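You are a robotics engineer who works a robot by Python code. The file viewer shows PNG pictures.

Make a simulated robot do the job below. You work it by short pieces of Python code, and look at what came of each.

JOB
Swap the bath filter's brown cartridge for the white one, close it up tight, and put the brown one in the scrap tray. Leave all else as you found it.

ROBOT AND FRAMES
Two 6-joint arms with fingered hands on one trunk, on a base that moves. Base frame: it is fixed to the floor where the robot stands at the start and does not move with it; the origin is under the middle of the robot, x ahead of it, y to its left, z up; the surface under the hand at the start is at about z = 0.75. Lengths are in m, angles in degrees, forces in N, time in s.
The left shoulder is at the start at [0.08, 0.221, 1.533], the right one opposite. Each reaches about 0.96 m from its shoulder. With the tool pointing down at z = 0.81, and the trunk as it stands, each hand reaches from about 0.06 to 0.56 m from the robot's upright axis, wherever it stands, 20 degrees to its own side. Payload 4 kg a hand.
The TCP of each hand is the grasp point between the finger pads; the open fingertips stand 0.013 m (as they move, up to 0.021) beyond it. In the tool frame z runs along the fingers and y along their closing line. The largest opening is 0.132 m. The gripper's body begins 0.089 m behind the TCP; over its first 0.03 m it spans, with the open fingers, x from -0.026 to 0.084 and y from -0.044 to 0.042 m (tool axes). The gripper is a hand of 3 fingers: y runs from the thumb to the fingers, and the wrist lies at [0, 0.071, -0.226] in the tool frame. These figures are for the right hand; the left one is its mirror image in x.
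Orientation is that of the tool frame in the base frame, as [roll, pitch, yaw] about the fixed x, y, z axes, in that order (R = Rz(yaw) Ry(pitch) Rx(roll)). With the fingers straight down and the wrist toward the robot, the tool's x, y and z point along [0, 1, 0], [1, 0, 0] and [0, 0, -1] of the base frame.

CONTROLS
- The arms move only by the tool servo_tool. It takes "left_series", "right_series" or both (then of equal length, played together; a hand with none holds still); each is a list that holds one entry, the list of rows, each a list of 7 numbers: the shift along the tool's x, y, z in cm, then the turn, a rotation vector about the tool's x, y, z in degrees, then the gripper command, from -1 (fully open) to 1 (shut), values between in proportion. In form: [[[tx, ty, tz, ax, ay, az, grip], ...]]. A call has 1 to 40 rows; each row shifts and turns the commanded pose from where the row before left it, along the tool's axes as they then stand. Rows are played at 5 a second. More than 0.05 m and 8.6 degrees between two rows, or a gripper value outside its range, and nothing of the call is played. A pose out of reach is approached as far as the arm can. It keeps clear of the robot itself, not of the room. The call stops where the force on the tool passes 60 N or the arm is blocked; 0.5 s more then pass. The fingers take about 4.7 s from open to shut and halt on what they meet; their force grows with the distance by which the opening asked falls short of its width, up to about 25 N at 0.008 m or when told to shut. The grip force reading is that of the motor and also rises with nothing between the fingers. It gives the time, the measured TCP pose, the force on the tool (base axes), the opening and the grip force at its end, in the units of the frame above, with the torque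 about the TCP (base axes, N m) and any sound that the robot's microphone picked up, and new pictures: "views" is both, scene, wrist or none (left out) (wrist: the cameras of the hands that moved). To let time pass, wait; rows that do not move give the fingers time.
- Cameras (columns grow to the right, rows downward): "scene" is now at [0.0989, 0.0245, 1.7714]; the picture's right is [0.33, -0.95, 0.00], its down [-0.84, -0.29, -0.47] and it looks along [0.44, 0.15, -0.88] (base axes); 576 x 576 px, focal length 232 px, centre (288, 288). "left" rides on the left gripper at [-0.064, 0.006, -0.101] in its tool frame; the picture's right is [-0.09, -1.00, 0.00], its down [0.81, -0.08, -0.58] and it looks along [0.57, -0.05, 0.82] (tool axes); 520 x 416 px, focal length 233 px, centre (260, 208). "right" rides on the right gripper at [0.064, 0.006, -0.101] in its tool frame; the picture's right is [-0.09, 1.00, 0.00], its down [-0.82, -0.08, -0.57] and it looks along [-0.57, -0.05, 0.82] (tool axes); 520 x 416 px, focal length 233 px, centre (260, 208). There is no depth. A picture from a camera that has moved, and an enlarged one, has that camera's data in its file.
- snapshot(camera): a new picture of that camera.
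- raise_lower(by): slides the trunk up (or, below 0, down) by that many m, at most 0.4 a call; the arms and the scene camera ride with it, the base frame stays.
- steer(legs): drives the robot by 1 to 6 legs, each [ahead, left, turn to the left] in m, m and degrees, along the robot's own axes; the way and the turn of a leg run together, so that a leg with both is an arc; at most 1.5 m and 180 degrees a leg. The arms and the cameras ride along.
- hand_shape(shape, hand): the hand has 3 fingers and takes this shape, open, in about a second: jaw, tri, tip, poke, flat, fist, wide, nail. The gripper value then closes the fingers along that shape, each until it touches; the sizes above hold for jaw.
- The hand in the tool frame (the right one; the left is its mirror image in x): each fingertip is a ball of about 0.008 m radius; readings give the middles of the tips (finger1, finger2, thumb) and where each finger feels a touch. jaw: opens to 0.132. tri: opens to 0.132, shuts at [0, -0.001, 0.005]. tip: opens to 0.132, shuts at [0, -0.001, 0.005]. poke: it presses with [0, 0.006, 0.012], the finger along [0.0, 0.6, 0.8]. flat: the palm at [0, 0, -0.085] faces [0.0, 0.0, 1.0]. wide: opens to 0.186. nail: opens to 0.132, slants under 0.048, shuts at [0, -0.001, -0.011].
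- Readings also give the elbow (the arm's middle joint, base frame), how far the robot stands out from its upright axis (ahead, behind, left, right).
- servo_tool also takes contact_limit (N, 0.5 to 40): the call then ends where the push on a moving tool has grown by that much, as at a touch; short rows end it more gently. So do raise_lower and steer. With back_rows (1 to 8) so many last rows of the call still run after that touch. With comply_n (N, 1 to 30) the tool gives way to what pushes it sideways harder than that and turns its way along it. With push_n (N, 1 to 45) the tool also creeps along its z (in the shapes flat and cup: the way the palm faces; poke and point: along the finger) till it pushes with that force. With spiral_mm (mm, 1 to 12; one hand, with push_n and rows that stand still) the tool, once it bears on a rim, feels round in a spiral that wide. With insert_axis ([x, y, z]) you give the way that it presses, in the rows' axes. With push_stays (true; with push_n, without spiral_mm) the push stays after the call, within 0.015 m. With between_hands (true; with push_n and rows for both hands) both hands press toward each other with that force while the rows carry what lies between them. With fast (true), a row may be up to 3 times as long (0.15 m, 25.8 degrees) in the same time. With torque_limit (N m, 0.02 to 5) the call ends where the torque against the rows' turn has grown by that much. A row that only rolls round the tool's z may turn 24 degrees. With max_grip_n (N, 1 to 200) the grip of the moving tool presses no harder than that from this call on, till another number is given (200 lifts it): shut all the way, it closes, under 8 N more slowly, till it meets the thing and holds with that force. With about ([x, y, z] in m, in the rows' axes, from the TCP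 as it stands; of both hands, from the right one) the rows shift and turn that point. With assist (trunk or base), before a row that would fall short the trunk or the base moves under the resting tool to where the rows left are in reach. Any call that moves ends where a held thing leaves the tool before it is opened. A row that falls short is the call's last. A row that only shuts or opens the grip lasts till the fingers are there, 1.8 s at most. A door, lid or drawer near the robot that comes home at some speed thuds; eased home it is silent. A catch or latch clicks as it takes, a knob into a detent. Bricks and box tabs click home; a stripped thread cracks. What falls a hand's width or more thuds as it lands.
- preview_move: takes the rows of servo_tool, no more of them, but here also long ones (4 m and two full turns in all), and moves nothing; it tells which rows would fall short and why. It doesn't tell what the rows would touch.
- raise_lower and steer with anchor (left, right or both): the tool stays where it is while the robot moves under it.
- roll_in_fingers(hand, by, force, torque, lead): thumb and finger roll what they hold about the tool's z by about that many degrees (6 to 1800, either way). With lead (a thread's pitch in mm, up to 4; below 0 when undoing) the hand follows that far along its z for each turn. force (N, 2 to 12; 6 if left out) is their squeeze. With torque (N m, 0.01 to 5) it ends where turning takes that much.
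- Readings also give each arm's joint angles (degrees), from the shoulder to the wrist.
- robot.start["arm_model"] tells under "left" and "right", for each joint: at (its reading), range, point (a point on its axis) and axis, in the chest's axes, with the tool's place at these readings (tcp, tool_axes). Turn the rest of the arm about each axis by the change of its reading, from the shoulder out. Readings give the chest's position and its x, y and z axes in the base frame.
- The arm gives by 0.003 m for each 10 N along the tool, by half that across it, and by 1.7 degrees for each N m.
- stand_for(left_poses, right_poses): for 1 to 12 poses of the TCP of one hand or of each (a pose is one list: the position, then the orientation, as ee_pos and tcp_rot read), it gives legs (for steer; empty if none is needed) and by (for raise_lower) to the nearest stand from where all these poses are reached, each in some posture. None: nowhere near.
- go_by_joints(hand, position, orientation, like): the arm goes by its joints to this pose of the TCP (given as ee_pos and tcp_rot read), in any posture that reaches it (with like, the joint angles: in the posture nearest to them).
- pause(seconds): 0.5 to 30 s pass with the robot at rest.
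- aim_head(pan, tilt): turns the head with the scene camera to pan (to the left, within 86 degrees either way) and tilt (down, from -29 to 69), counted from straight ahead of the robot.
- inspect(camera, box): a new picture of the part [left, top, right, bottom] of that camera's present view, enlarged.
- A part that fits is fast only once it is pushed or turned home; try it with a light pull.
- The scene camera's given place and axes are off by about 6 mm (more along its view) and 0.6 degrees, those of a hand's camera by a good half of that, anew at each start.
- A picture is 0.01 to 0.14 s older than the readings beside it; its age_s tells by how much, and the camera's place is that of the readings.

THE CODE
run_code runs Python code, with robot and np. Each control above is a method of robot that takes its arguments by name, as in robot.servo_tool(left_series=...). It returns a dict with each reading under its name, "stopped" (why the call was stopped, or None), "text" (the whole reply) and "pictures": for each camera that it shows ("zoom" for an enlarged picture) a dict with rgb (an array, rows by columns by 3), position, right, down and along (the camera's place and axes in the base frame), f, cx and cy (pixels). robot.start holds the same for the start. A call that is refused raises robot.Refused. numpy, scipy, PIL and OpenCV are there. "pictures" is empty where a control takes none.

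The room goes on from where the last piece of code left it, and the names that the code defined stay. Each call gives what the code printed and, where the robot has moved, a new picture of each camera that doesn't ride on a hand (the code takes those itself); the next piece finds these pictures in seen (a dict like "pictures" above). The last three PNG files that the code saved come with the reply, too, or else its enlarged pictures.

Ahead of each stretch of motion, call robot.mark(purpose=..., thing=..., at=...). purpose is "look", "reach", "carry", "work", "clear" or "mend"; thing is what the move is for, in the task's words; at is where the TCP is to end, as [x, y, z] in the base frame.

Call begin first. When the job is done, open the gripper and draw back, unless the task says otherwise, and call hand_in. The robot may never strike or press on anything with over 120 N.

Request:
begin()

```text
The code runs in /workdir/runs/start0.
time_s: 0.0
left_ee_pos: [0.4416, 0.5941, 0.9394]
left_tcp_rot: [-180.0, 0.2, 90.0]
left_force: [-0.7, 0.3, -0.1]
left_moment: [0.02, 0.0, -0.02]
left_opening: 0.1317
left_gripper_force: 0.1
left_shape: jaw
left_fingertips: [[-0.0128, 0.074, 0.0051], [0.0121, 0.0739, 0.0052], [0.0005, -0.0749, 0.0041]]
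left_joint angles: [40.8, 31.9, 0.0, 53.1, -27.5, -114.7, -45.8]
left_elbow: [0.2569, 0.3734, 1.2337]
right_ee_pos: [0.5816, -0.0249, 0.9387]
right_tcp_rot: [-179.9, 0.1, 90.0]
right_force: [0.7, -0.5, 0.4]
right_moment: [0.0, 0.0, -0.03]
right_opening: 0.1321
right_gripper_force: 0.1
right_shape: jaw
right_fingertips: [[0.0123, 0.074, 0.0057], [-0.0115, 0.0737, 0.005], [0.0005, -0.0748, 0.0042]]
right_joint angles: [-18.8, 41.1, 0.0, 37.0, 13.3, -115.8, 20.5]
right_elbow: [0.3388, -0.1302, 1.2754]
trunk travel left (down, up): [-0.785, 0.055]
robot x, y, heading: [-0.0019, -0.0017, 0.3]
stands out: [0.716, 0.29, 0.65, 0.309]
chest position: [0.0048, 0.0029, 1.5333]
chest axes: [[1.0, 0.0, -0.0031], [0.0, 1.0, -0.0016], [0.0031, 0.0016, 1.0]]
head pan, tilt: [19.0, 62.0]
at 0 s; pictures: scene
```

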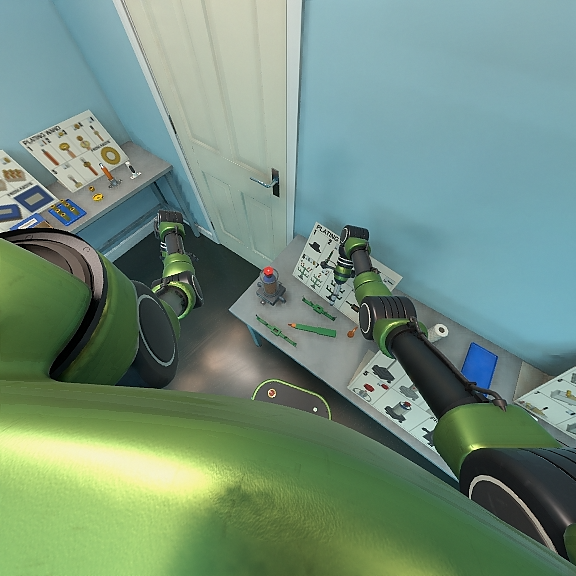

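```python
print(robot.start.keys())
print(robot.start['text'])
for b in ([220,200,420,400],[330,280,530,480],[0,90,200,290]):
    r=robot.inspect(camera='scene',box=b)
    print(r['text'])
```

```text
dict_keys(['stopped', 'text', 'time_s', 'left_ee_pos', 'left_tcp_rot', 'left_force', 'left_moment', 'left_opening', 'left_gripper_force', 'left_shape', 'left_fingertips', 'left_joint angles', 'left_elbow', 'right_ee_pos', 'right_tcp_rot', 'right_force', 'right_moment', 'right_opening', 'right_gripper_force', 'right_shape', 'right_fingertips', 'right_joint angles', 'right_elbow', 'trunk travel left (down, up)', 'robot x, y, heading', 'stands out', 'chest position', 'chest axes', 'head pan, tilt', 'pictures', 'arm_model'])
time_s: 0.0
left_ee_pos: [0.4416, 0.5941, 0.9394]
left_tcp_rot: [-180.0, 0.2, 90.0]
left_force: [-0.7, 0.3, -0.1]
left_moment: [0.02, 0.0, -0.02]
left_opening: 0.1317
left_gripper_force: 0.1
left_shape: jaw
left_fingertips: [[-0.0128, 0.074, 0.0051], [0.0121, 0.0739, 0.0052], [0.0005, -0.0749, 0.0041]]
left_joint angles: [40.8, 31.9, 0.0, 53.1, -27.5, -114.7, -45.8]
left_elbow: [0.2569, 0.3734, 1.2337]
right_ee_pos: [0.5816, -0.0249, 0.9387]
right_tcp_rot: [-179.9, 0.1, 90.0]
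right_force: [0.7, -0.5, 0.4]
right_moment: [0.0, 0.0, -0.03]
right_opening: 0.1321
right_gripper_force: 0.1
right_shape: jaw
right_fingertips: [[0.0123, 0.074, 0.0057], [-0.0115, 0.0737, 0.005], [0.0005, -0.0748, 0.0042]]
right_joint angles: [-18.8, 41.1, 0.0, 37.0, 13.3, -115.8, 20.5]
right_elbow: [0.3388, -0.1302, 1.2754]
trunk travel left (down, up): [-0.785, 0.055]
robot x, y, heading: [-0.0019, -0.0017, 0.3]
stands out: [0.716, 0.29, 0.65, 0.309]
chest position: [0.0048, 0.0029, 1.5333]
chest axes: [[1.0, 0.0, -0.0031], [0.0, 1.0, -0.0016], [0.0031, 0.0016, 1.0]]
head pan, tilt: [19.0, 62.0]
2.88 times; it has an f, cx and cy of its own
2.88 times; it has an f, cx and cy of its own
2.88 times; it has an f, cx and cy of its own
at 0 s; pictures: 002_zoom.png, 003_zoom.png, 004_zoom.png
```

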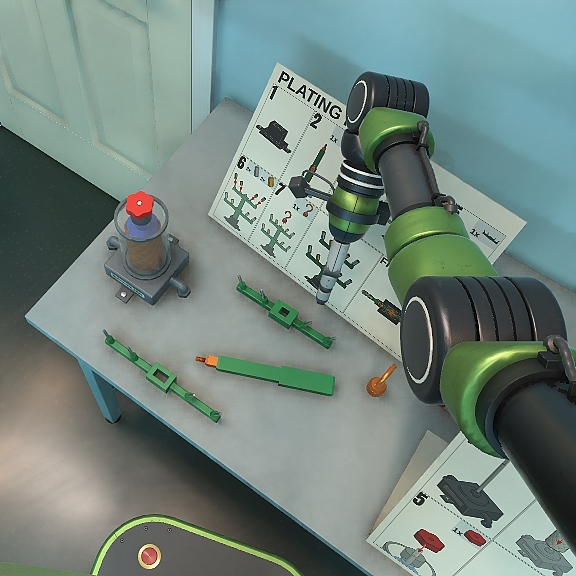

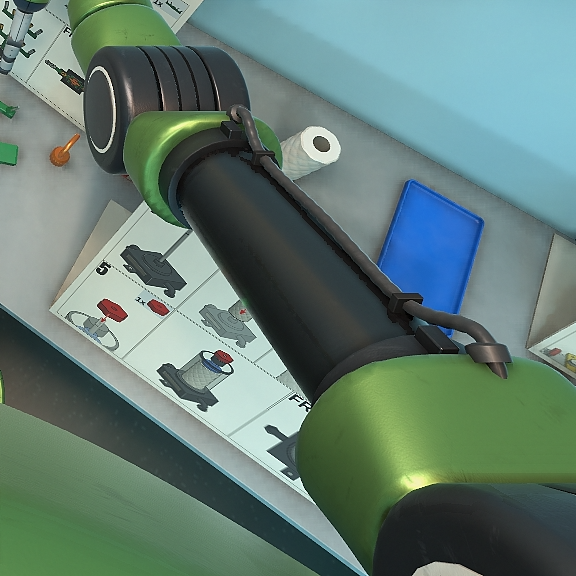

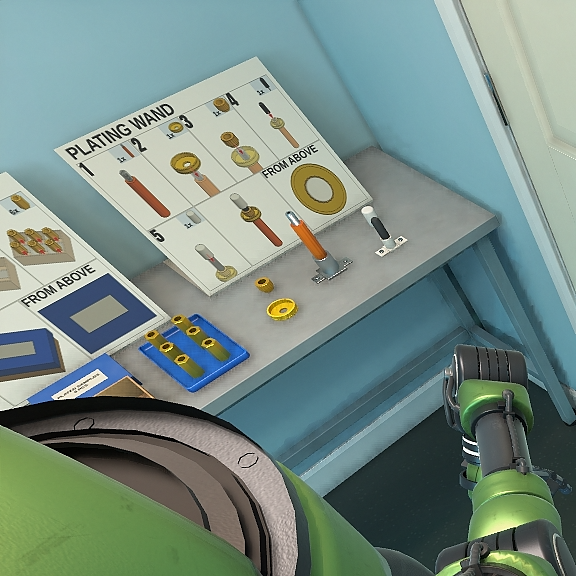

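```python
from PIL import Image
r=robot.inspect(camera='scene',box=[240,255,304,319])
Image.fromarray(r['pictures']['zoom']['rgb']).save('a.png')
r=robot.snapshot(camera='right')
Image.fromarray(r['pictures']['right']['rgb']).resize((1040,832)).save('b.png')
r=robot.snapshot(camera='left')
Image.fromarray(r['pictures']['left']['rgb']).resize((1040,832)).save('c.png')
print(robot.start['arm_model'])
```

```text
{'left': {'at': [40.84, 31.95, 0.0, 53.13, -27.49, -114.66, -45.78], 'range': [[-107.0, 107.0], [-66.0, 124.0], [0.0, 0.0], [2.0, 147.0], [-164.0, 164.0], [-115.0, 115.0], [-172.0, 172.0]], 'point': [[0.075, 0.2183, 0.1043], [0.0753, 0.2185, 0.0007], [0.1206, 0.2575, -0.0945], [0.2507, 0.3697, -0.2966], [0.3309, 0.439, -0.3435], [0.5062, 0.5905, -0.3627], [0.4615, 0.5906, -0.4165]], 'axis': [[-0.0031, -0.0016, 1.0], [0.6539, -0.7566, 0.0008], [0.0, 0.0, 0.0], [0.6539, -0.7566, 0.0008], [-0.754, -0.6516, 0.0825], [0.5515, -0.6963, -0.4592], [0.6388, -0.0014, 0.7694]], 'slides': [False, False, False, False, False, False, False], 'tcp': [0.4367, 0.591, -0.5886], 'tool_axes': [[-0.0002, 1.0, 0.002], [1.0, 0.0002, 0.0052], [0.0052, 0.002, -1.0]]}, 'right': {'at': [-18.82, 41.06, 0.0, 36.98, 13.31, -115.77, 20.51], 'range': [[-107.0, 107.0], [-66.0, 124.0], [0.0, 0.0], [2.0, 147.0], [-164.0, 164.0], [-115.0, 115.0], [-172.0, 172.0]], 'point': [[0.075, -0.2234, 0.1036], [0.0753, -0.2232, 0.0], [0.1455, -0.1992, -0.0846], [0.3363, -0.1341, -0.2569], [0.4304, -0.102, -0.3163], [0.6459, -0.0285, -0.3638], [0.6012, -0.0284, -0.4176]], 'axis': [[0.0031, 0.0016, -1.0], [0.3227, -0.9465, -0.0005], [0.0, 0.0, 0.0], [0.3227, -0.9465, -0.0005], [0.9266, 0.316, -0.2039], [0.2695, -0.9361, -0.2258], [-0.639, 0.0016, -0.7692]], 'slides': [False, False, False, False, False, False, False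], 'tcp': [0.5763, -0.028, -0.5897], 'tool_axes': [[0.0, 1.0, 0.0021], [1.0, 0.0, 0.0049], [0.0049, 0.0021, -1.0]]}}
at 0 s; pictures: a.png, b.png, c.png
```

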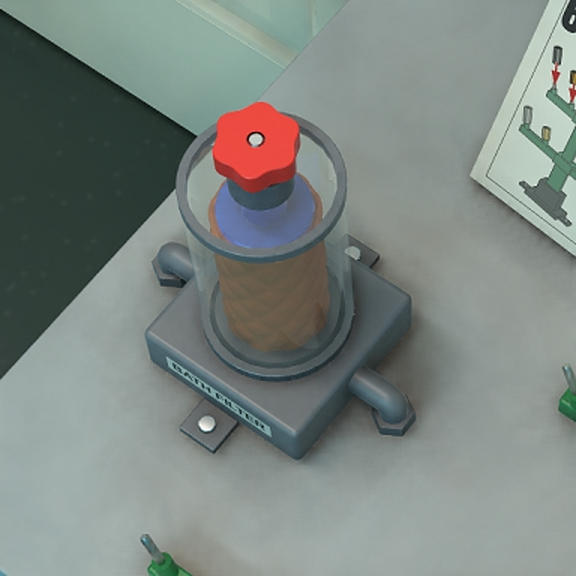

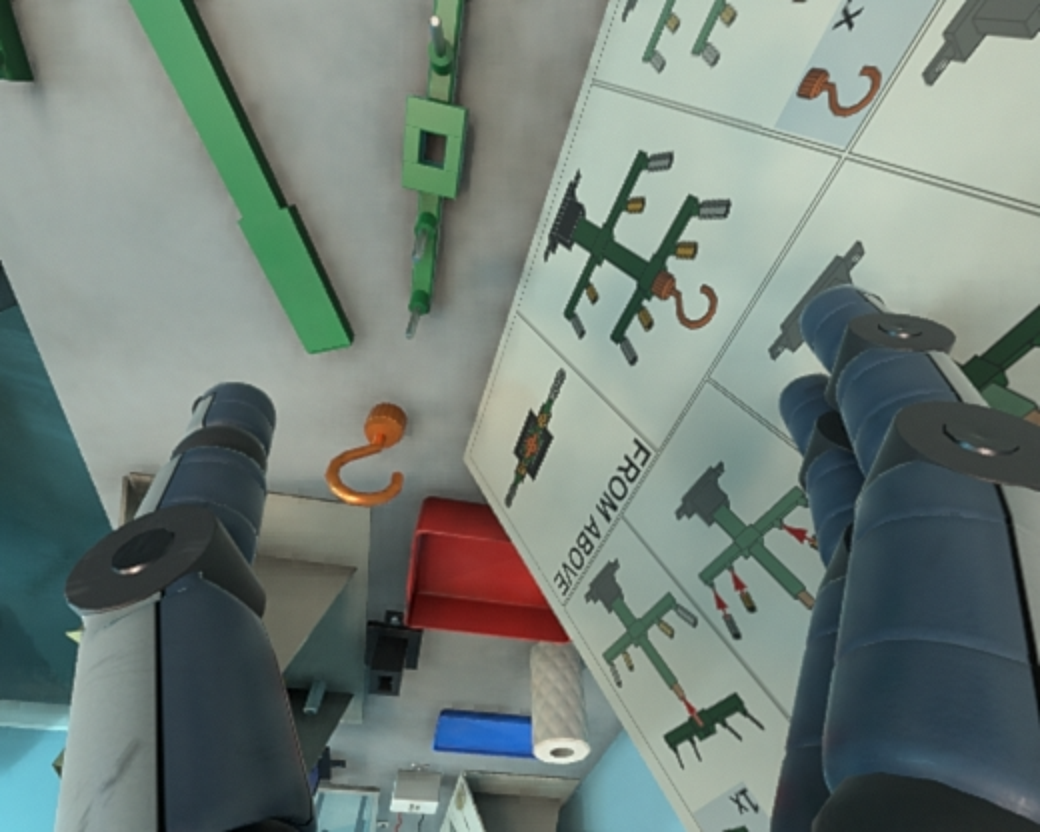

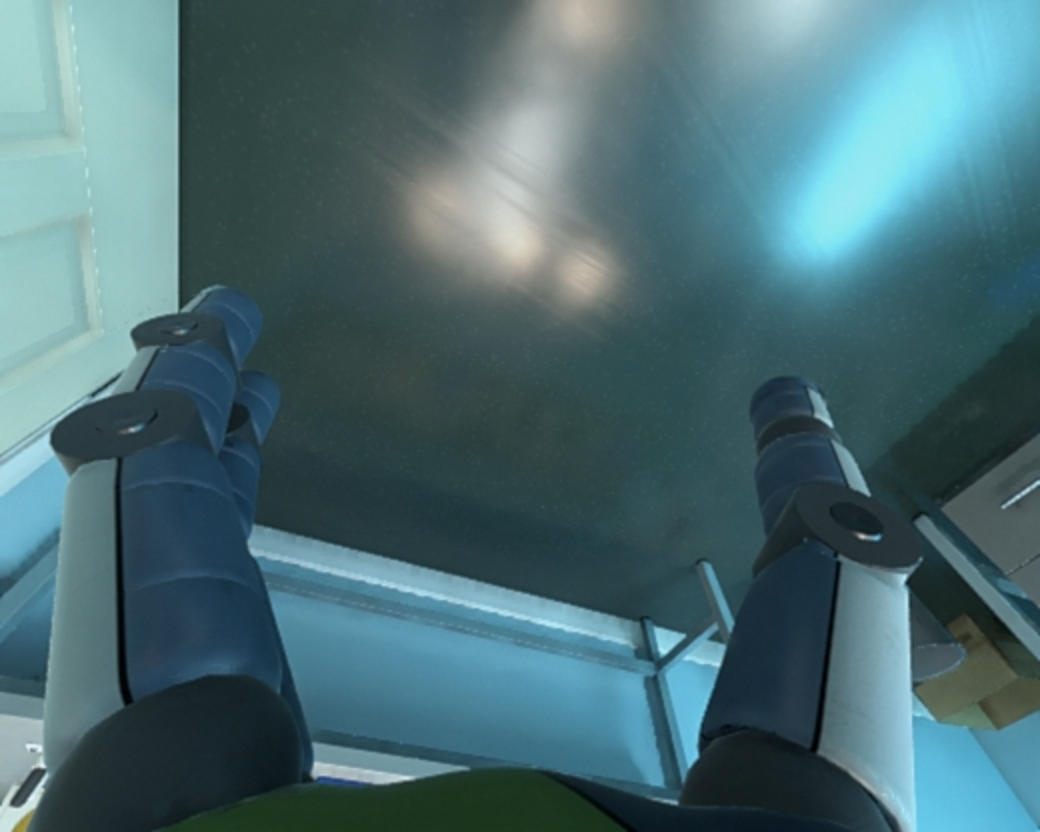

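```python
from scipy.spatial.transform import Rotation as Rot
def ray(p,u,v):
    d=np.array(p['along'])+np.array(p['right'])*(u-p['cx'])/p['f']+np.array(p['down'])*(v-p['cy'])/p['f']
    return np.array(p['position']),d/np.linalg.norm(d)
def onz(p,u,v,z):
    o,d=ray(p,u,v); return o+d*(z-o[2])/d[2]
def proj(p,X):
    d=np.array(X)-np.array(p['position']); z=d@np.array(p['along'])
    return np.array([p['cx']+p['f']*(d@np.array(p['right']))/z,p['cy']+p['f']*(d@np.array(p['down']))/z])
def tri(obs):
    A=np.zeros((3,3));b=np.zeros(3)
    for p,u,v in obs:
        o,d=ray(p,u,v);M=np.eye(3)-np.outer(d,d);A+=M;b+=M@o
    X=np.linalg.solve(A,b)
    return X,[np.linalg.norm(np.cross(X-ray(p,u,v)[0],ray(p,u,v)[1])) for p,u,v in obs]
def zoom(cam,box,name=None):
    p=robot.inspect(camera=cam,box=[int(x) for x in box])['pictures']['zoom']
    if name: Image.fromarray(p['rgb']).save(name)
    return p
np.set_printoptions(precision=4,suppress=True)
S0=robot.start['pictures']['scene']
R0=robot.snapshot(camera='right')['pictures']['right']
zf=zoom('scene',[240,255,304,319])
z1=zoom('right',[170,235,330,395],'a.png')
z2=zoom('scene',[340,345,450,455],'b.png')
z3=zoom('scene',[476,330,576,430],'c.png')
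for n,uv in dict(base=(300,460),screw=(206,424),screw2=(354,254),pipeL=(170,272),pipeR=(393,418)).items(): print(n,onz(zf,*uv,0.75))
for n,uv in dict(c1=(229,309),c2=(297,234),c3=(455,478),white=(430,338),blue=(478,366),cardL=(347,387),rcard=(292,274)).items(): print(n,onz(S0,*uv,0.75))
```

```text
base [0.4935 0.2338 0.75  ]
screw [0.4968 0.2889 0.75  ]
screw2 [0.6205 0.2495 0.75  ]
pipeL [0.5764 0.3424 0.75  ]
pipeR [0.5327 0.1953 0.75  ]
c1 [0.4111 0.4277 0.75  ]
c2 [0.9534 0.2638 0.75  ]
c3 [ 0.0915 -0.5926  0.75  ]
white [ 0.5765 -0.4832  0.75  ]
blue [ 0.5177 -0.6819  0.75  ]
cardL [ 0.2568 -0.1753  0.75  ]
rcard [0.6926 0.2064 0.75  ]
at 0 s; pictures: a.png, b.png, c.png
```

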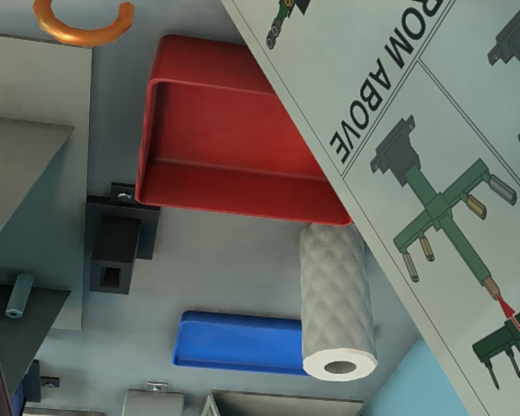

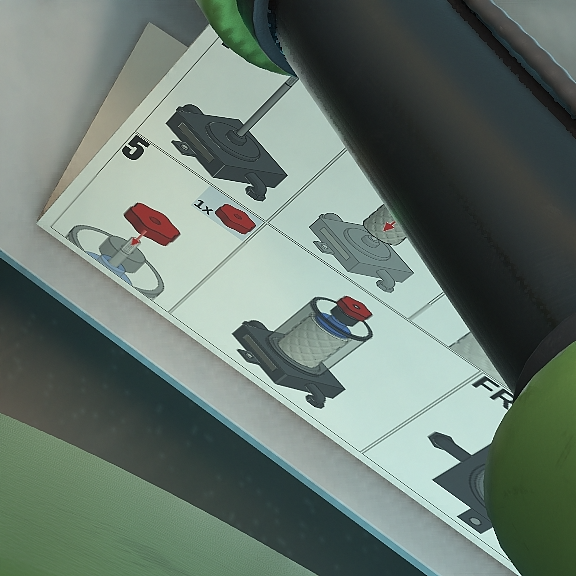

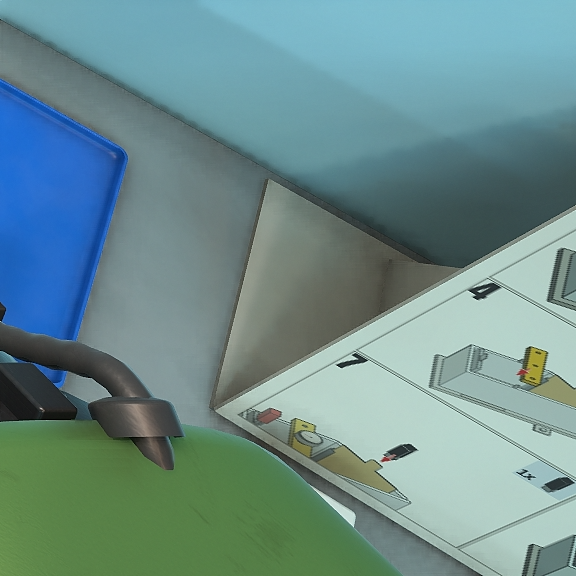

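```python
c=(onz(zf,206,424,0.754)+onz(zf,354,254,0.754))/2;print(c)
def height_over(p,u,v,xy):
    o,d=ray(p,u,v); t=((np.array(xy[:2])-o[:2])@d[:2])/(d[:2]@d[:2]); return o+t*d
for n,uv in dict(rodtop=(256,140),bowltop=(262,186),bowlbot=(278,308),cap=(266,207)).items(): print(n,height_over(zf,*uv,c))
def width(p,a,b,z): return np.linalg.norm(onz(p,*a,z)-onz(p,*b,z))
print('knob',width(zf,(213,140),(300,140),0.94),'bowl',width(zf,(176,186),(347,186),0.91),'cart',width(zf,(209,215),(323,215),0.89),'cap',width(zf,(215,207),(316,207),0.89))
print('white top',tri([(S0,330+321/2.88,280+145/2.88),(z1,340,366)]))
print('hook',tri([(S0,220+377/2.88,200+388/2.88),(R0,385/2,423/2)]))
print('sq',tri([(S0,220+283/2.88,200+313/2.88),(R0,433/2,149/2)]))
print('bar end',tri([(S0,220+333/2.88,200+394/2.88),(R0,308/2,352/2)]))
for n,uv in dict(a=(165,38),b=(240,45)).items(): print(n,onz(z1,*uv,0.75))
for n,uv in dict(a=(150,78),b=(138,200),c=(350,222)).items(): print(n,onz(z1,*uv,0.79))
print('card corner',onz(R0,465/2,460/2,0.75))
AM=robot.start['arm_model']
def fk(side,q,chest_p=None,chest_R=None,allpts=False):
    m=AM[side]; R=np.eye(3);t=np.zeros(3);pts=[]
    for i in range(7):
        p=np.array(m['point'][i]);pts.append(R@p+t)
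        ax=np.array(m['axis'][i])
        if np.linalg.norm(ax)<0.5: continue
        Ri=Rot.from_rotvec(ax/np.linalg.norm(ax)*np.radians(q[i]-m['at'][i])).as_matrix()
        t=R@(p-Ri@p)+t;R=R@Ri
    P=R@np.array(m['tcp'])+t; Rt=R@np.array(m['tool_axes']).T
    cp=np.array(robot.start['chest position']) if chest_p is None else np.array(chest_p)
    cR=np.array(robot.start['chest axes']).T if chest_R is None else chest_R
    if allpts: return cp+cR@P,cR@Rt,[cp+cR@x for x in pts]
    return cp+cR@P,cR@Rt
for s in ('left','right'): print(fk(s,robot.start[s+'_joint angles'],allpts=True))
```

```text
[0.5568 0.2682 0.754 ]
rodtop [0.5573 0.2674 0.9554]
bowltop [0.5572 0.2675 0.9143]
bowlbot [0.557  0.268  0.7884]
cap [0.5574 0.2671 0.8943]
knob 0.040791715172541876 bowl 0.0820760550460412 cart 0.05556871502216608 cap 0.04933382147338229
white top (array([ 0.5768, -0.4722,  0.8608]), [np.float64(0.0038820707168193856), np.float64(0.003882070716819491)])
hook (array([ 0.4717, -0.1454,  0.7677]), [np.float64(0.003133261846273646), np.float64(0.0031332618462736376)])
sq (array([0.5419, 0.0227, 0.7712]), [np.float64(0.004406286015435202), np.float64(0.004406286015435207)])
bar end (array([ 0.4388, -0.0834,  0.7709]), [np.float64(0.0029681874352553306), np.float64(0.0029681874352553523)])
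a [ 0.4804 -0.2445  0.75  ]
b [ 0.5295 -0.2557  0.75  ]
a [ 0.4792 -0.2381  0.79  ]
b [ 0.441  -0.3678  0.79  ]
c [ 0.5953 -0.412   0.79  ]
card corner [ 0.5206 -0.2033  0.75  ]
(array([0.4393, 0.5922, 0.9418]), array([[ 0.0005,  1.    ,  0.0004],
       [ 1.    , -0.0004, -0.001 ],
       [-0.001 ,  0.0004, -1.    ]]), [array([0.0801, 0.2214, 1.637 ]), array([0.0801, 0.2214, 1.5334]), array([0.1251, 0.2602, 1.438 ]), array([0.2545, 0.3718, 1.2351]), array([0.3345, 0.441 , 1.1877]), array([0.5099, 0.5923, 1.1674]), array([0.4649, 0.5923, 1.1138])])
(array([ 0.5797, -0.0261,  0.9424]), array([[ 0.0001,  1.    ,  0.0024],
       [ 1.    , -0.0001,  0.0006],
       [ 0.0006,  0.0024, -1.    ]]), [array([ 0.0801, -0.2203,  1.637 ]), array([ 0.0801, -0.2203,  1.5334]), array([ 0.1501, -0.1964,  1.4486]), array([ 0.3405, -0.1316,  1.2758]), array([ 0.4345, -0.0997,  1.2161]), array([ 0.6499, -0.0263,  1.1681]), array([ 0.6051, -0.0263,  1.1144])])
at 0 s; pictures: none, as the robot has not moved
```

```python
from scipy.optimize import least_squares
IDX=[0,1,3,4,5,6]
def Rdown(yaw): return Rot.from_euler('xyz',[180,0,yaw],degrees=True).as_matrix()
def ik(side,P,R,q0,dz=0,cp=None,cR=None):
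    rng=np.array(AM[side]['range'])[IDX]
    if cp is None: cp=np.array(robot.start['chest position'])+[0,0,dz]
    def full(x):
        q=np.zeros(7);q[IDX]=x;return q
    def res(x):
        p,r=fk(side,full(x),cp,cR)
        return np.r_[(p-P)*1000,np.degrees(Rot.from_matrix(r@R.T).as_rotvec())*3]
    x0=np.clip(np.array(q0)[IDX],rng[:,0]+.01,rng[:,1]-.01)
    s=least_squares(res,x0,bounds=(rng[:,0],rng[:,1]),max_nfev=60)
    return full(s.x),np.linalg.norm(s.fun)
qs={s:robot.start[s+'_joint angles'] for s in ('left','right')}
for dz in (0,-0.1):
  for side,P in (('right',[.557,.268,.945]),('right',[.557,.268,.87]),('right',[.557,.268,1.06]),('right',[.577,-.472,.84]),('left',[.557,.268,.89]),('left',[.557,.268,1.08]),('left',[.46,.36,.77])):
    print(dz,side,P)
    out=[]
    for yaw in (-150,-120,-90,-60,-30,0,30,60,90,120,150,180):
        q0=list(qs[side]); 
        best=None
        for j7 in (-120,0,120):
            q0[6]=j7
            q,e=ik(side,np.array(P),Rdown(yaw),q0,dz)
            if best is None or e<best[1]-0.1: best=(q,e)
            if e<0.5:break
        q,e=best
        out.append(f"{yaw}:{'ok' if e<1 else int(e)}{np.round(q[[3,5,6]]).astype(int).tolist()}")
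    print('   ',' '.join(out))
```

```text
0 right [0.557, 0.268, 0.945]
    -150:45[12, -75, -56] -120:26[12, -61, -78] -90:7[12, -45, -104] -60:ok[28, -37, -151] -30:ok[29, -37, 154] 0:6[12, -44, 106] 30:25[12, 60, -101] 60:44[12, -74, 57] 90:60[12, -84, 36] 120:68[12, -90, 12] 150:69[12, -90, -11] 180:60[12, -85, -35]
0 right [0.557, 0.268, 0.87]
    -150:72[12, -65, -51] -120:54[12, -51, -70] -90:37[12, -35, -93] -60:26[12, -19, -135] -30:26[12, -18, 138] 0:36[12, 34, -86] 30:53[12, 51, -109] 60:71[12, -64, 52] 90:85[12, -74, 32] 120:93[12, -79, 11] 150:94[12, -80, -10] 180:86[12, -74, -31]
0 right [0.557, 0.268, 1.06]
    -150:15[12, -89, -64] -120:ok[29, -81, -93] -90:ok[50, -70, -125] -60:ok[58, -61, -160] -30:ok[59, -60, 162] 0:ok[51, -69, 127] 30:ok[31, -80, 95] 60:14[12, -88, 65] 90:31[12, -99, 41] 120:41[12, -105, 14] 150:41[12, -106, -13] 180:32[12, -100, -40]
0 right [0.577, -0.472, 0.84]
    -150:ok[49, -44, -124] -120:2[53, -34, -172] -90:ok[50, -41, 132] -60:ok[39, -57, 96] -30:4[12, 66, -116] 0:21[12, 78, -136] 30:33[12, 85, -156] 60:38[12, -88, 2] 90:35[12, -86, -19] 120:24[12, -80, -40] 150:8[12, -69, -59] 180:ok[35, -60, -89]
0 left [0.557, 0.268, 0.89]
    -150:ok[74, -77, 100] -120:ok[81, -59, 130] -90:ok[84, -49, 171] -60:ok[82, -54, -144] -30:ok[77, -70, -110] 0:ok[69, -88, -85] 30:ok[59, -103, -60] 60:ok[50, -113, -33] 90:4[43, -115, -5] 120:ok[48, -115, 23] 150:ok[56, -107, 50] 180:ok[65, -94, 75]
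0 left [0.557, 0.268, 1.08]
    -150:ok[103, -101, 120] -120:ok[109, -87, 145] -90:6[111, -80, 172] -60:ok[110, -83, -155] -30:ok[105, -96, -129] 0:ok[98, -111, -105] 30:45[97, -115, -83] 60:94[101, -115, -52] 90:119[105, -115, -9] 120:90[2, -115, 28] 150:65[98, -115, 73] 180:9[96, -115, 97]
0 left [0.46, 0.36, 0.77]
    -150:ok[56, 72, -106] -120:ok[64, -53, 99] -90:ok[68, -34, 137] -60:ok[69, -30, -157] -30:ok[66, -46, -109] 0:ok[59, -66, -82] 30:ok[49, -82, -59] 60:ok[38, -91, -36] 90:ok[27, -94, -14] 120:ok[24, -94, 7] 150:ok[34, -93, 29] 180:ok[45, -86, 51]
-0.1 right [0.557, 0.268, 0.945]
    -150:18[12, -87, -63] -120:ok[22, -77, -90] -90:ok[47, -68, -124] -60:ok[56, -58, -159] -30:ok[56, -58, 161] 0:ok[48, -67, 125] 30:ok[24, -77, 92] 60:18[12, -87, 64] 90:34[12, -97, 40] 120:44[12, -104, 14] 150:44[12, -104, -13] 180:35[12, -98, -39]
-0.1 right [0.557, 0.268, 0.87]
    -150:37[12, -78, -58] -120:18[12, -64, -80] -90:ok[20, -51, -110] -60:ok[39, -44, -155] -30:ok[39, -44, 157] 0:ok[22, -51, 113] 30:17[12, 64, -99] 60:36[12, -77, 59] 90:52[12, -88, 37] 120:61[12, -94, 13] 150:62[12, -94, -12] 180:53[12, -88, -36]
-0.1 right [0.557, 0.268, 1.06]
    -150:ok[17, -101, -72] -120:ok[49, -95, -105] -90:ok[63, -83, -133] -60:ok[70, -75, -163] -30:ok[70, -74, 165] 0:ok[63, -82, 134] 30:ok[49, -94, 106] 60:ok[21, -102, 74] 90:16[12, -110, 45] 120:26[9, -115, 16] 150:26[9, -115, -15] 180:16[12, -110, -44]
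-0.1 right [0.577, -0.472, 0.84]
    -150:ok[74, -61, -136] -120:6[77, -53, -172] -90:ok[75, -59, 144] -60:ok[68, -73, 111] -30:ok[56, 90, -96] 0:ok[42, 102, -122] 30:ok[21, 106, -151] 60:3[12, -105, 3] 90:ok[12, -103, -22] 120:ok[38, -104, -52] 150:ok[54, -93, -79] 180:ok[66, -77, -105]
-0.1 left [0.557, 0.268, 0.89]
    -150:ok[92, -90, 111] -120:ok[98, -74, 139] -90:2[100, -65, 172] -60:ok[99, -70, -151] -30:ok[94, -84, -121] 0:ok[87, -101, -96] 30:8[80, -115, -71] 60:55[81, -115, -45] 90:78[82, -115, -8] 120:51[2, -113, 21] 150:27[80, -115, 63] 180:ok[84, -107, 87]
-0.1 left [0.557, 0.268, 1.08]
    -150:ok[110, -113, 130] -120:ok[117, -102, 152] -90:11[119, -96, 172] -60:ok[118, -99, -160] -30:ok[113, -108, -138] 0:23[109, -115, -117] 30:78[110, -115, -95] 60:130[116, -115, -62] 90:154[2, -115, -12] 120:144[2, -115, 41] 150:99[112, -115, 85] 180:43[109, -115, 109]
-0.1 left [0.46, 0.36, 0.77]
    -150:ok[82, 86, -93] -120:ok[88, -67, 113] -90:ok[92, -50, 148] -60:ok[92, -47, -164] -30:ok[90, -61, -123] 0:ok[84, -80, -95] 30:ok[77, -98, -71] 60:ok[70, -112, -47] 90:17[67, -115, -20] 120:22[66, -115, 10] 150:ok[69, -115, 38] 180:ok[75, -103, 63]
at 0 s; pictures: none, as the robot has not moved
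```

```python
import cv2
from scipy.interpolate import CubicSpline, PchipInterpolator
from scipy.spatial.transform import Slerp
ST=dict(robot.start)
def upd(r):
    for k,v in r.items():
        if k not in('pictures',): ST[k]=v
    return r
def pose(s): return np.array(ST[s+'_ee_pos']),Rot.from_euler('xyz',ST[s+'_tcp_rot'],degrees=True).as_matrix()
GR={'left':-1.,'right':-1.}
def g_of(w): return float(np.clip(1-2*w/0.132,-1,1))
def show(r,s=None):
    print('t',r.get('time_s'),'stopped',r.get('stopped'))
    for h in ([s] if s else ['left','right']):
        print(' ',h,{k[len(h)+1:]:v for k,v in r.items() if k.startswith(h+'_') and 'elbow' not in k})
    ex={k:v for k,v in r.items() if not k.startswith(('left_','right_')) and k not in ('text','pictures','stopped','time_s','stands out','chest axes','head pan, tilt','trunk travel left (down, up)')}
    print(' ',ex)
def rows_from(P0,R0,poses):
    rows=[]
    for P,R,g in poses:
        rows.append([*(R0.T@(P-P0)*100),*np.degrees(Rot.from_matrix(R0.T@R).as_rotvec()),g]);P0,R0=P,R
    return [[float(x) for x in r] for r in rows]
def plan(s,wps,v=0.035,w=7.0,start=None,ease=True):
    P0,R0=start if start is not None else pose(s)
    Ps=[P0];Rs=[R0];Gs=[GR[s]]
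    for P,R,g in wps:
        Ps.append(np.array(P,float));Rs.append(Rs[-1] if R is None else R);Gs.append(Gs[-1] if g is None else g)
    T=[0]
    for i in range(1,len(Ps)):
        T.append(T[-1]+max(np.linalg.norm(Ps[i]-Ps[i-1])/v,np.degrees(Rot.from_matrix(Rs[i-1].T@Rs[i]).magnitude())/w,0.2))
    T=np.array(T);fp=PchipInterpolator(T,np.array(Ps));fr=Slerp(T,Rot.from_matrix(Rs))
    n=max(1,int(np.ceil(T[-1]))+(2 if ease and T[-1]>2 else 0))
    while True:
        wt=np.ones(n)
        if ease and n>=5: wt[0]=wt[-1]=0.35;wt[1]=wt[-2]=0.7
        ts=np.clip(np.cumsum(wt)/wt.sum()*T[-1],0,T[-1])
        poses=[(fp(t),fr(t).as_matrix(),float(np.interp(t,T,Gs))) for t in ts]
        rows=rows_from(P0,R0,poses);a=np.array(rows)
        if np.linalg.norm(a[:,:3],axis=1).max()<4.9 and np.linalg.norm(a[:,3:6],axis=1).max()<8.5: return rows,poses
        n+=1
def check(s,poses,dz=0,every=1):
    q=ST[s+'_joint angles'];cp=np.array(ST['chest position'])+[0,0,dz];cR=np.array(ST['chest axes']).T
    for i,(P,R,g) in enumerate(poses):
        q,e=ik(s,P,R,q,cp=cp,cR=cR)
        if i%every==0 or e>1 or i==len(poses)-1: print(i,P,np.round(q).astype(int),round(e,1))
def play(s,rows,**kw):
    r=upd(robot.servo_tool(**{s+'_series':[rows]},**kw));GR[s]=rows[-1][6];return r
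def move(s,wps,v=0.035,w=7.0,hold=0,start=None,**kw):
    rows,_=plan(s,wps,v,w,start)
    rows+= [[0,0,0,0,0,0,rows[-1][6]]]*hold
    r=play(s,rows,**kw);show(r,s);return r
def topdown(p,x0,x1,y0,y1,z,name,sc=1500):
    H=int((x1-x0)*sc);W=int((y1-y0)*sc)
    X,Y=np.meshgrid(x1-np.arange(H)/sc,y1-np.arange(W)/sc,indexing='ij')
    d=np.stack([X,Y,np.full_like(X,z)],-1)-np.array(p['position']);zz=d@np.array(p['along'])
    im=cv2.remap(p['rgb'],(p['cx']+p['f']*(d@np.array(p['right']))/zz).astype('f4'),(p['cy']+p['f']*(d@np.array(p['down']))/zz).astype('f4'),cv2.INTER_CUBIC)
    st=0.05 if x1-x0>0.2 else 0.01
    for x in np.arange(np.ceil(x0/st)*st,x1,st):
        for y in np.arange(np.ceil(y0/st)*st,y1,st):
            cv2.circle(im,(int((y1-y)*sc),int((x1-x)*sc)),1,(255,255,0),-1)
        cv2.putText(im,f'{x:.2f}',(0,int((x1-x)*sc)),0,0.4,(255,255,0))
    for y in np.arange(np.ceil(y0/st)*st,y1,st): cv2.putText(im,f'{y:.2f}',(int((y1-y)*sc)-15,12),0,0.4,(255,255,0))
    Image.fromarray(im).save(name)
zb=zoom('scene',[220,215,370,365])
topdown(zb,0.3,0.98,-0.15,0.48,0.75,'a.png',1300)
C=np.array([0.5571,0.2677])
YL=205
rows,poses=plan('left',[([0.53,0.45,0.975],Rdown(160),None),([C[0],C[1],1.01],Rdown(YL),g_of(0.07))])
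check('left',poses)
print(robot.preview_move(left_series=[rows])['text'])
```

```text
0 [0.4455 0.592  0.9402] [  41   34    0   50  -26 -115  -43] 0.0
1 [0.4531 0.587  0.942 ] [  40   36    0   46  -23 -115  -37] 3.9
2 [0.4636 0.5781 0.9447] [  40   40    0   38  -18 -115  -29] 9.4
3 [0.4736 0.5674 0.9477] [  39   44    0   31  -13 -115  -20] 12.6
4 [0.4831 0.5551 0.9508] [  38   47    0   26   -8 -115  -12] 14.8
5 [0.4921 0.5414 0.9542] [  37   49    0   22   -2 -115   -4] 17.0
6 [0.5005 0.5263 0.9578] [  37   50    0   21    3 -115    4] 19.8
7 [0.5083 0.5101 0.9615] [  36   50    0   20    8 -115   12] 23.4
8 [0.5155 0.493  0.9654] [  35   50    0   21   14 -115   21] 27.6
9 [0.5221 0.4752 0.9694] [  33   48    0   24   19 -115   30] 32.3
10 [0.528  0.4567 0.9735] [  32   28    0   62   26 -115   46] 32.4
11 [0.5334 0.4372 0.9778] [  31   25    0   68   31 -115   55] 23.7
12 [0.5384 0.4148 0.9824] [  29   24    0   72   35 -115   63] 12.7
13 [0.543  0.3895 0.9874] [  27   23    0   75   38 -115   72] 0.0
14 [0.5473 0.3619 0.9926] [  25   20    0   80   40 -111   81] 0.0
15 [0.5511 0.3324 0.9981] [  22   18    0   85   41 -106   90] 0.0
16 [0.5543 0.3014 1.0038] [  18   15    0   89   41 -101   99] 0.0
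17 [0.5563 0.279  1.0079] [ 15  14   0  92  40 -97 106] 0.0
18 [0.5571 0.2677 1.01  ] [ 14  13   0  93  39 -95 109] 0.0
left hand would fall short: row 2, 3, 4, 5, 6, 7, 8, 9, 10, 11, 12, 13, 14, 15, 16, 17, 18, 19 (row 2: joint 5 at its end (1 is at the shoulder); short by 0.008 m and 4.0 degrees; another posture of the arm reaches the last pose; with assist the robot looks for a place from which the rows are in reach)
left fingertips at the last pose, as now bent (base frame): [[0.537, 0.338, 1.005], [0.515, 0.328, 1.005], [0.589, 0.198, 1.006]]
at 0 s; pictures: scene, a.png
```

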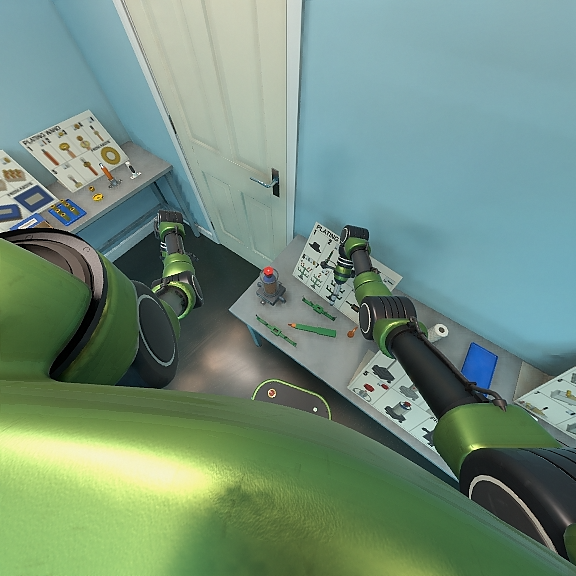

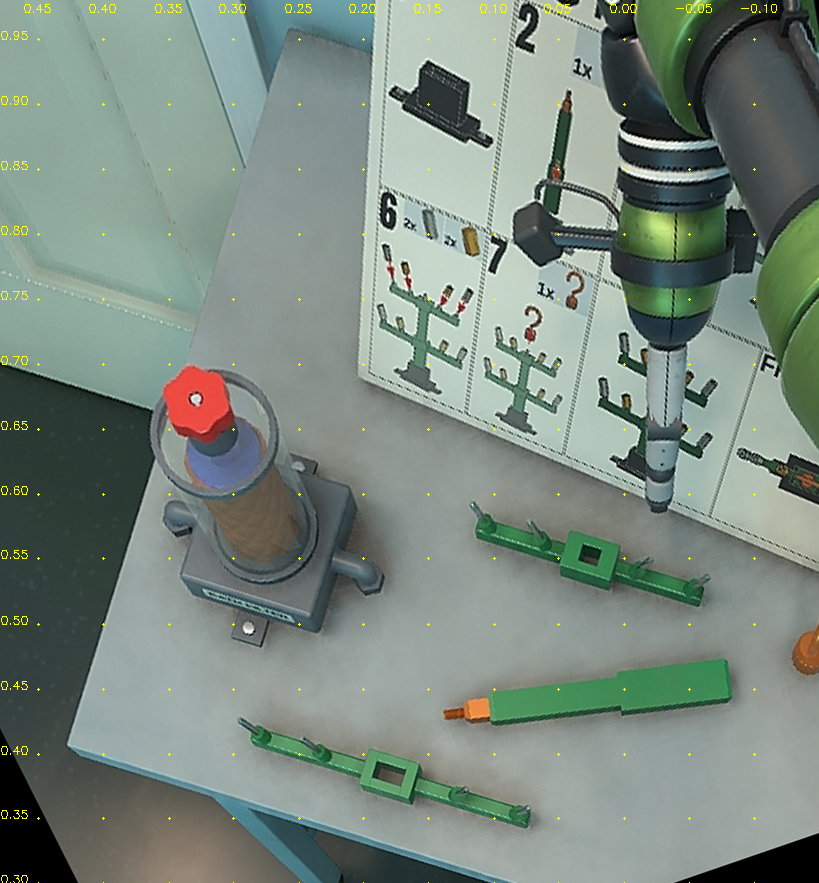

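```python
def planj(s,wps,q_hint=None,v=0.04,w=7.5):
    cp=np.array(ST['chest position']);cR=np.array(ST['chest axes']).T
    P0,R0=pose(s);q=np.array(ST[s+'_joint angles'])
    q,e=ik(s,P0,R0,q,cp=cp,cR=cR);Q=[q];G=[GR[s]]
    for i,(P,R,g) in enumerate(wps):
        q,e=ik(s,np.array(P),R,q if q_hint is None else q_hint[i],cp=cp,cR=cR);assert e<1,(i,e,q);Q.append(q);G.append(G[-1] if g is None else g)
    T=np.r_[0,np.cumsum(np.linalg.norm(np.diff(Q,axis=0)*[2,2,0,1.5,1,1,1],axis=1))];f=PchipInterpolator(T,np.array(Q))
    n=5
    while True:
        wt=np.ones(n);wt[0]=wt[-1]=0.35;wt[1]=wt[-2]=0.7;ts=np.cumsum(wt)/wt.sum()*T[-1]
        poses=[]
        for t in ts:
            p,r=fk(s,f(t),cp,cR);poses.append((p,Rot.from_matrix(r).as_matrix(),float(np.interp(t,T,G))))
        rows=rows_from(P0,R0,poses);a=np.array(rows)
        if np.linalg.norm(a[:,:3],axis=1).max()<v*100 and np.linalg.norm(a[:,3:6],axis=1).max()<w: return rows,poses
        n+=1
rows,poses=planj('left',[([C[0],C[1],1.01],Rdown(YL),g_of(0.07))],q_hint=[[14,13,0,93,39,-95,109]])
for P,R,g in poses[::2]: print(P,R[:,2])
pv=robot.preview_move(left_series=[rows])['text'];print(pv)
```

```text
[0.4494 0.5926 0.9387] [ 0.0242  0.0212 -0.9995]
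[0.4848 0.5835 0.9385] [ 0.1279  0.134  -0.9827]
[0.5198 0.5679 0.9433] [ 0.2146  0.2481 -0.9447]
[0.5466 0.5464 0.9509] [ 0.2594  0.3366 -0.9052]
[0.5651 0.5184 0.9594] [ 0.2653  0.3928 -0.8805]
[0.576  0.4832 0.9673] [ 0.2404  0.4101 -0.8798]
[0.58   0.4404 0.9747] [ 0.1945  0.3819 -0.9035]
[0.5781 0.39   0.9827] [ 0.1366  0.3039 -0.9429]
[0.5706 0.3324 0.9934] [ 0.0721  0.176  -0.9818]
[0.5598 0.279  1.0066] [ 0.0128  0.0327 -0.9994]
every row is in reach
left fingertips at the last pose, as now bent (base frame): [[0.536, 0.338, 1.005], [0.515, 0.328, 1.005], [0.589, 0.198, 1.006]]
at 0 s; pictures: scene
```

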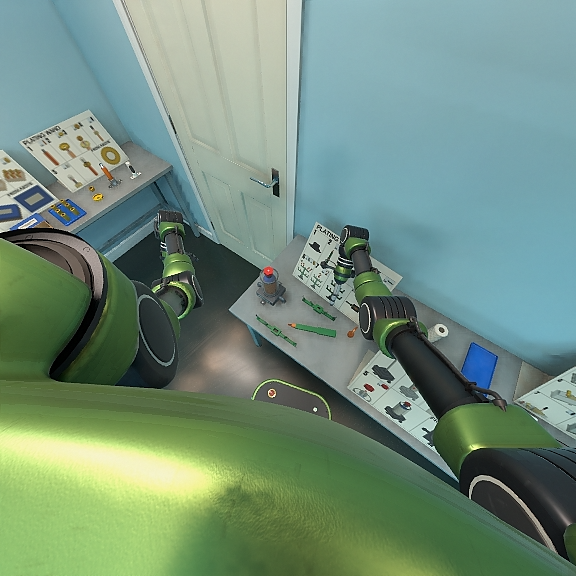

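```python
robot.mark(purpose='reach',thing="bath filter's red knob",at=[C[0],C[1],1.02])
r=upd(robot.hand_shape(shape='tip',hand='left'));show(r,'left')
rows,poses=planj('left',[([C[0],C[1],1.02],Rdown(YL),g_of(0.07))],q_hint=[[14,13,0,93,39,-95,109]])
r=play('left',rows,views='wrist');show(r,'left')
L1=robot.snapshot(camera='left')['pictures']['left']
Image.fromarray(L1['rgb']).resize((1040,832),Image.LANCZOS).save('a.png')
zs1=zoom('scene',[215,215,325,325],'b.png')
```

```text
t 0.9 stopped None
  left {'ee_pos': [0.4415, 0.5942, 0.9395], 'tcp_rot': [-180.0, 0.2, 90.0], 'force': [-0.8, -0.3, -0.2], 'moment': [0.02, 0.02, -0.01], 'opening': 0.1317, 'gripper_force': 0.1, 'shape': 'tip', 'fingertips': [[-0.0128, 0.074, 0.0051], [0.0121, 0.0739, 0.0052], [0.0005, -0.0749, 0.0041]], 'joint angles': [40.9, 32.1, 0.0, 53.0, -27.5, -114.7, -45.8]}
  {'robot x, y, heading': [-0.0019, -0.0017, 0.3], 'chest position': [0.0048, 0.0029, 1.5333]}
t 6.6 stopped None
  left {'ee_pos': [0.5573, 0.2678, 1.0214], 'tcp_rot': [179.7, 0.3, -155.1], 'force': [-0.5, -0.5, 0.3], 'moment': [-0.01, 0.03, -0.02], 'opening': 0.0697, 'gripper_force': 0.0, 'shape': 'tip', 'fingertips': [[-0.0127, 0.042, 0.0046], [0.012, 0.0417, 0.0047], [0.0006, -0.0446, 0.0048]], 'joint angles': [13.7, 12.8, 0.0, 95.8, 39.2, -97.1, 110.1]}
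  {"left joints allow a turn about the tool's z of": [30.0, -60.0], 'robot x, y, heading': [-0.0019, -0.0017, 0.3], 'chest position': [0.0048, 0.0004, 1.5317]}
at 7 s; pictures: scene, a.png, b.png
```

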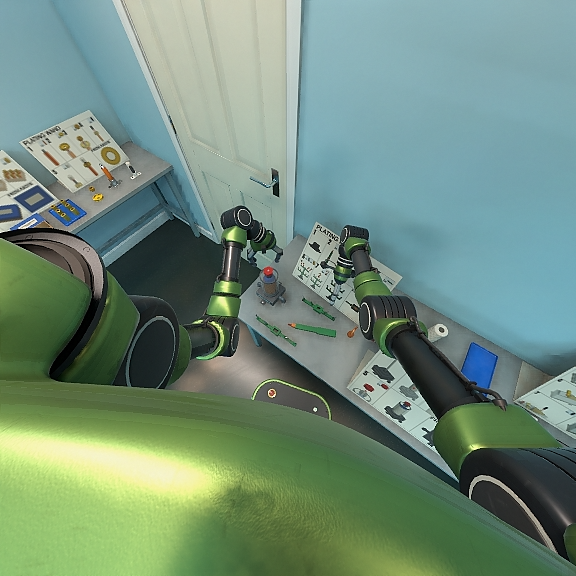

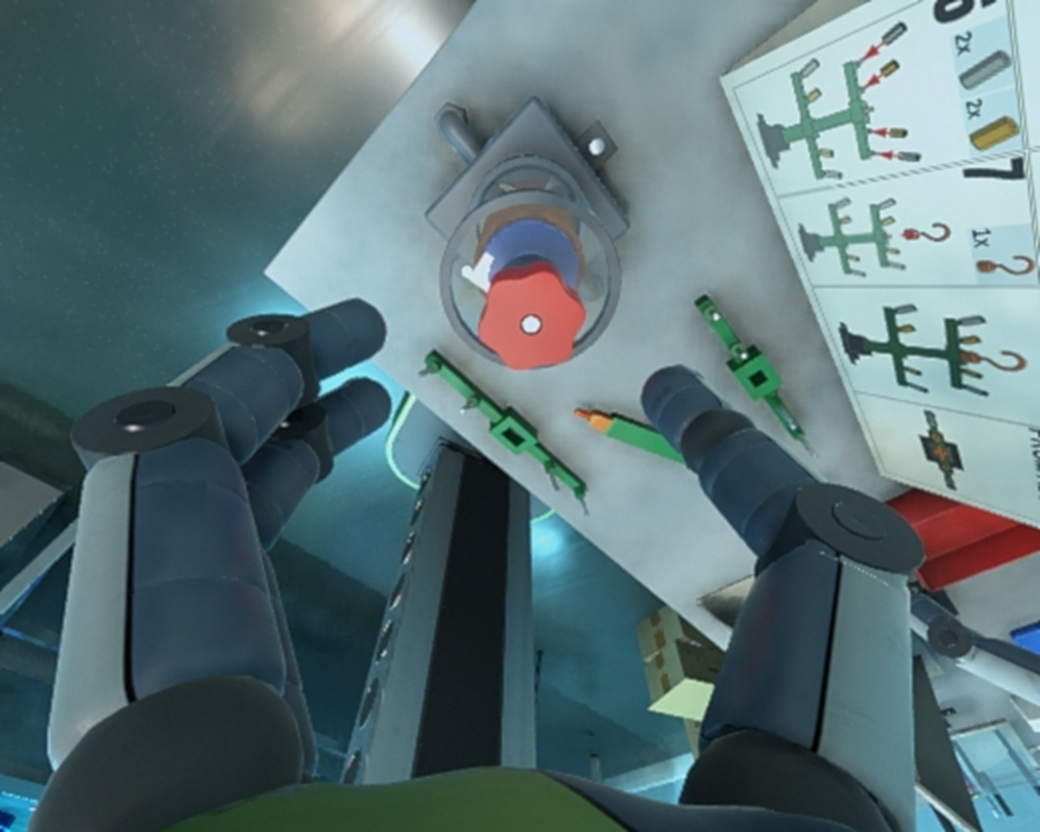

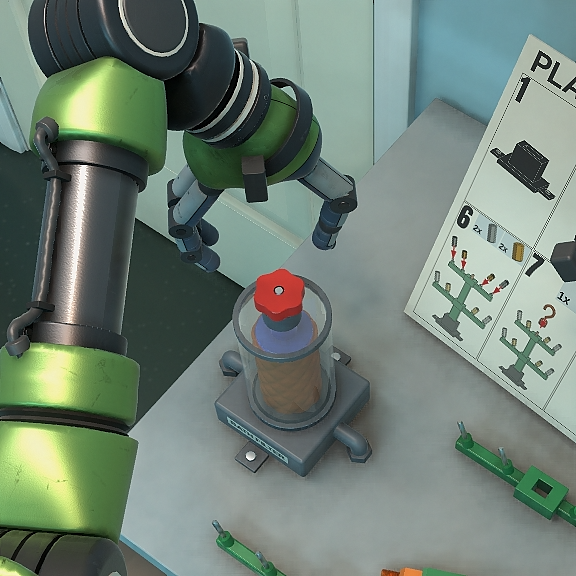

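```python
def tips(s):
    P,R=pose(s);return [P+R@np.array(t) for t in ST[s+'_fingertips']]
def overlay(p,name,pts=(),circles=(),balls=(),k=2):
    im=cv2.resize(p['rgb'],None,fx=k,fy=k,interpolation=cv2.INTER_CUBIC)
    f=lambda X:tuple(np.round((proj(p,X)*k-0.5)*16).astype(int).tolist())
    for X in pts: cv2.circle(im,f(X),32,(255,255,0),-1,cv2.LINE_AA,4)
    for X in balls:
        z=(np.array(X)-p['position'])@np.array(p['along']);cv2.circle(im,f(X),int(16*k*0.008*p['f']/z),(0,255,0),1,cv2.LINE_AA,4)
    for c,rad in circles:
        a=np.linspace(0,2*np.pi,49)
        for t in a: cv2.circle(im,f(np.array(c)+rad*np.array([np.cos(t),np.sin(t),0])),14,(255,255,0),-1,cv2.LINE_AA,4)
    Image.fromarray(im).save(name)
zl1=zoom('left',[165,35,365,195])
overlay(zl1,'a.png',balls=tips('left'))
zs1=zoom('scene',[235,240,305,310])
overlay(zs1,'b.png',balls=tips('left'))
overlay(L1,'c.png',balls=tips('left'))
```

```text
at 7 s; pictures: a.png, b.png, c.png
```

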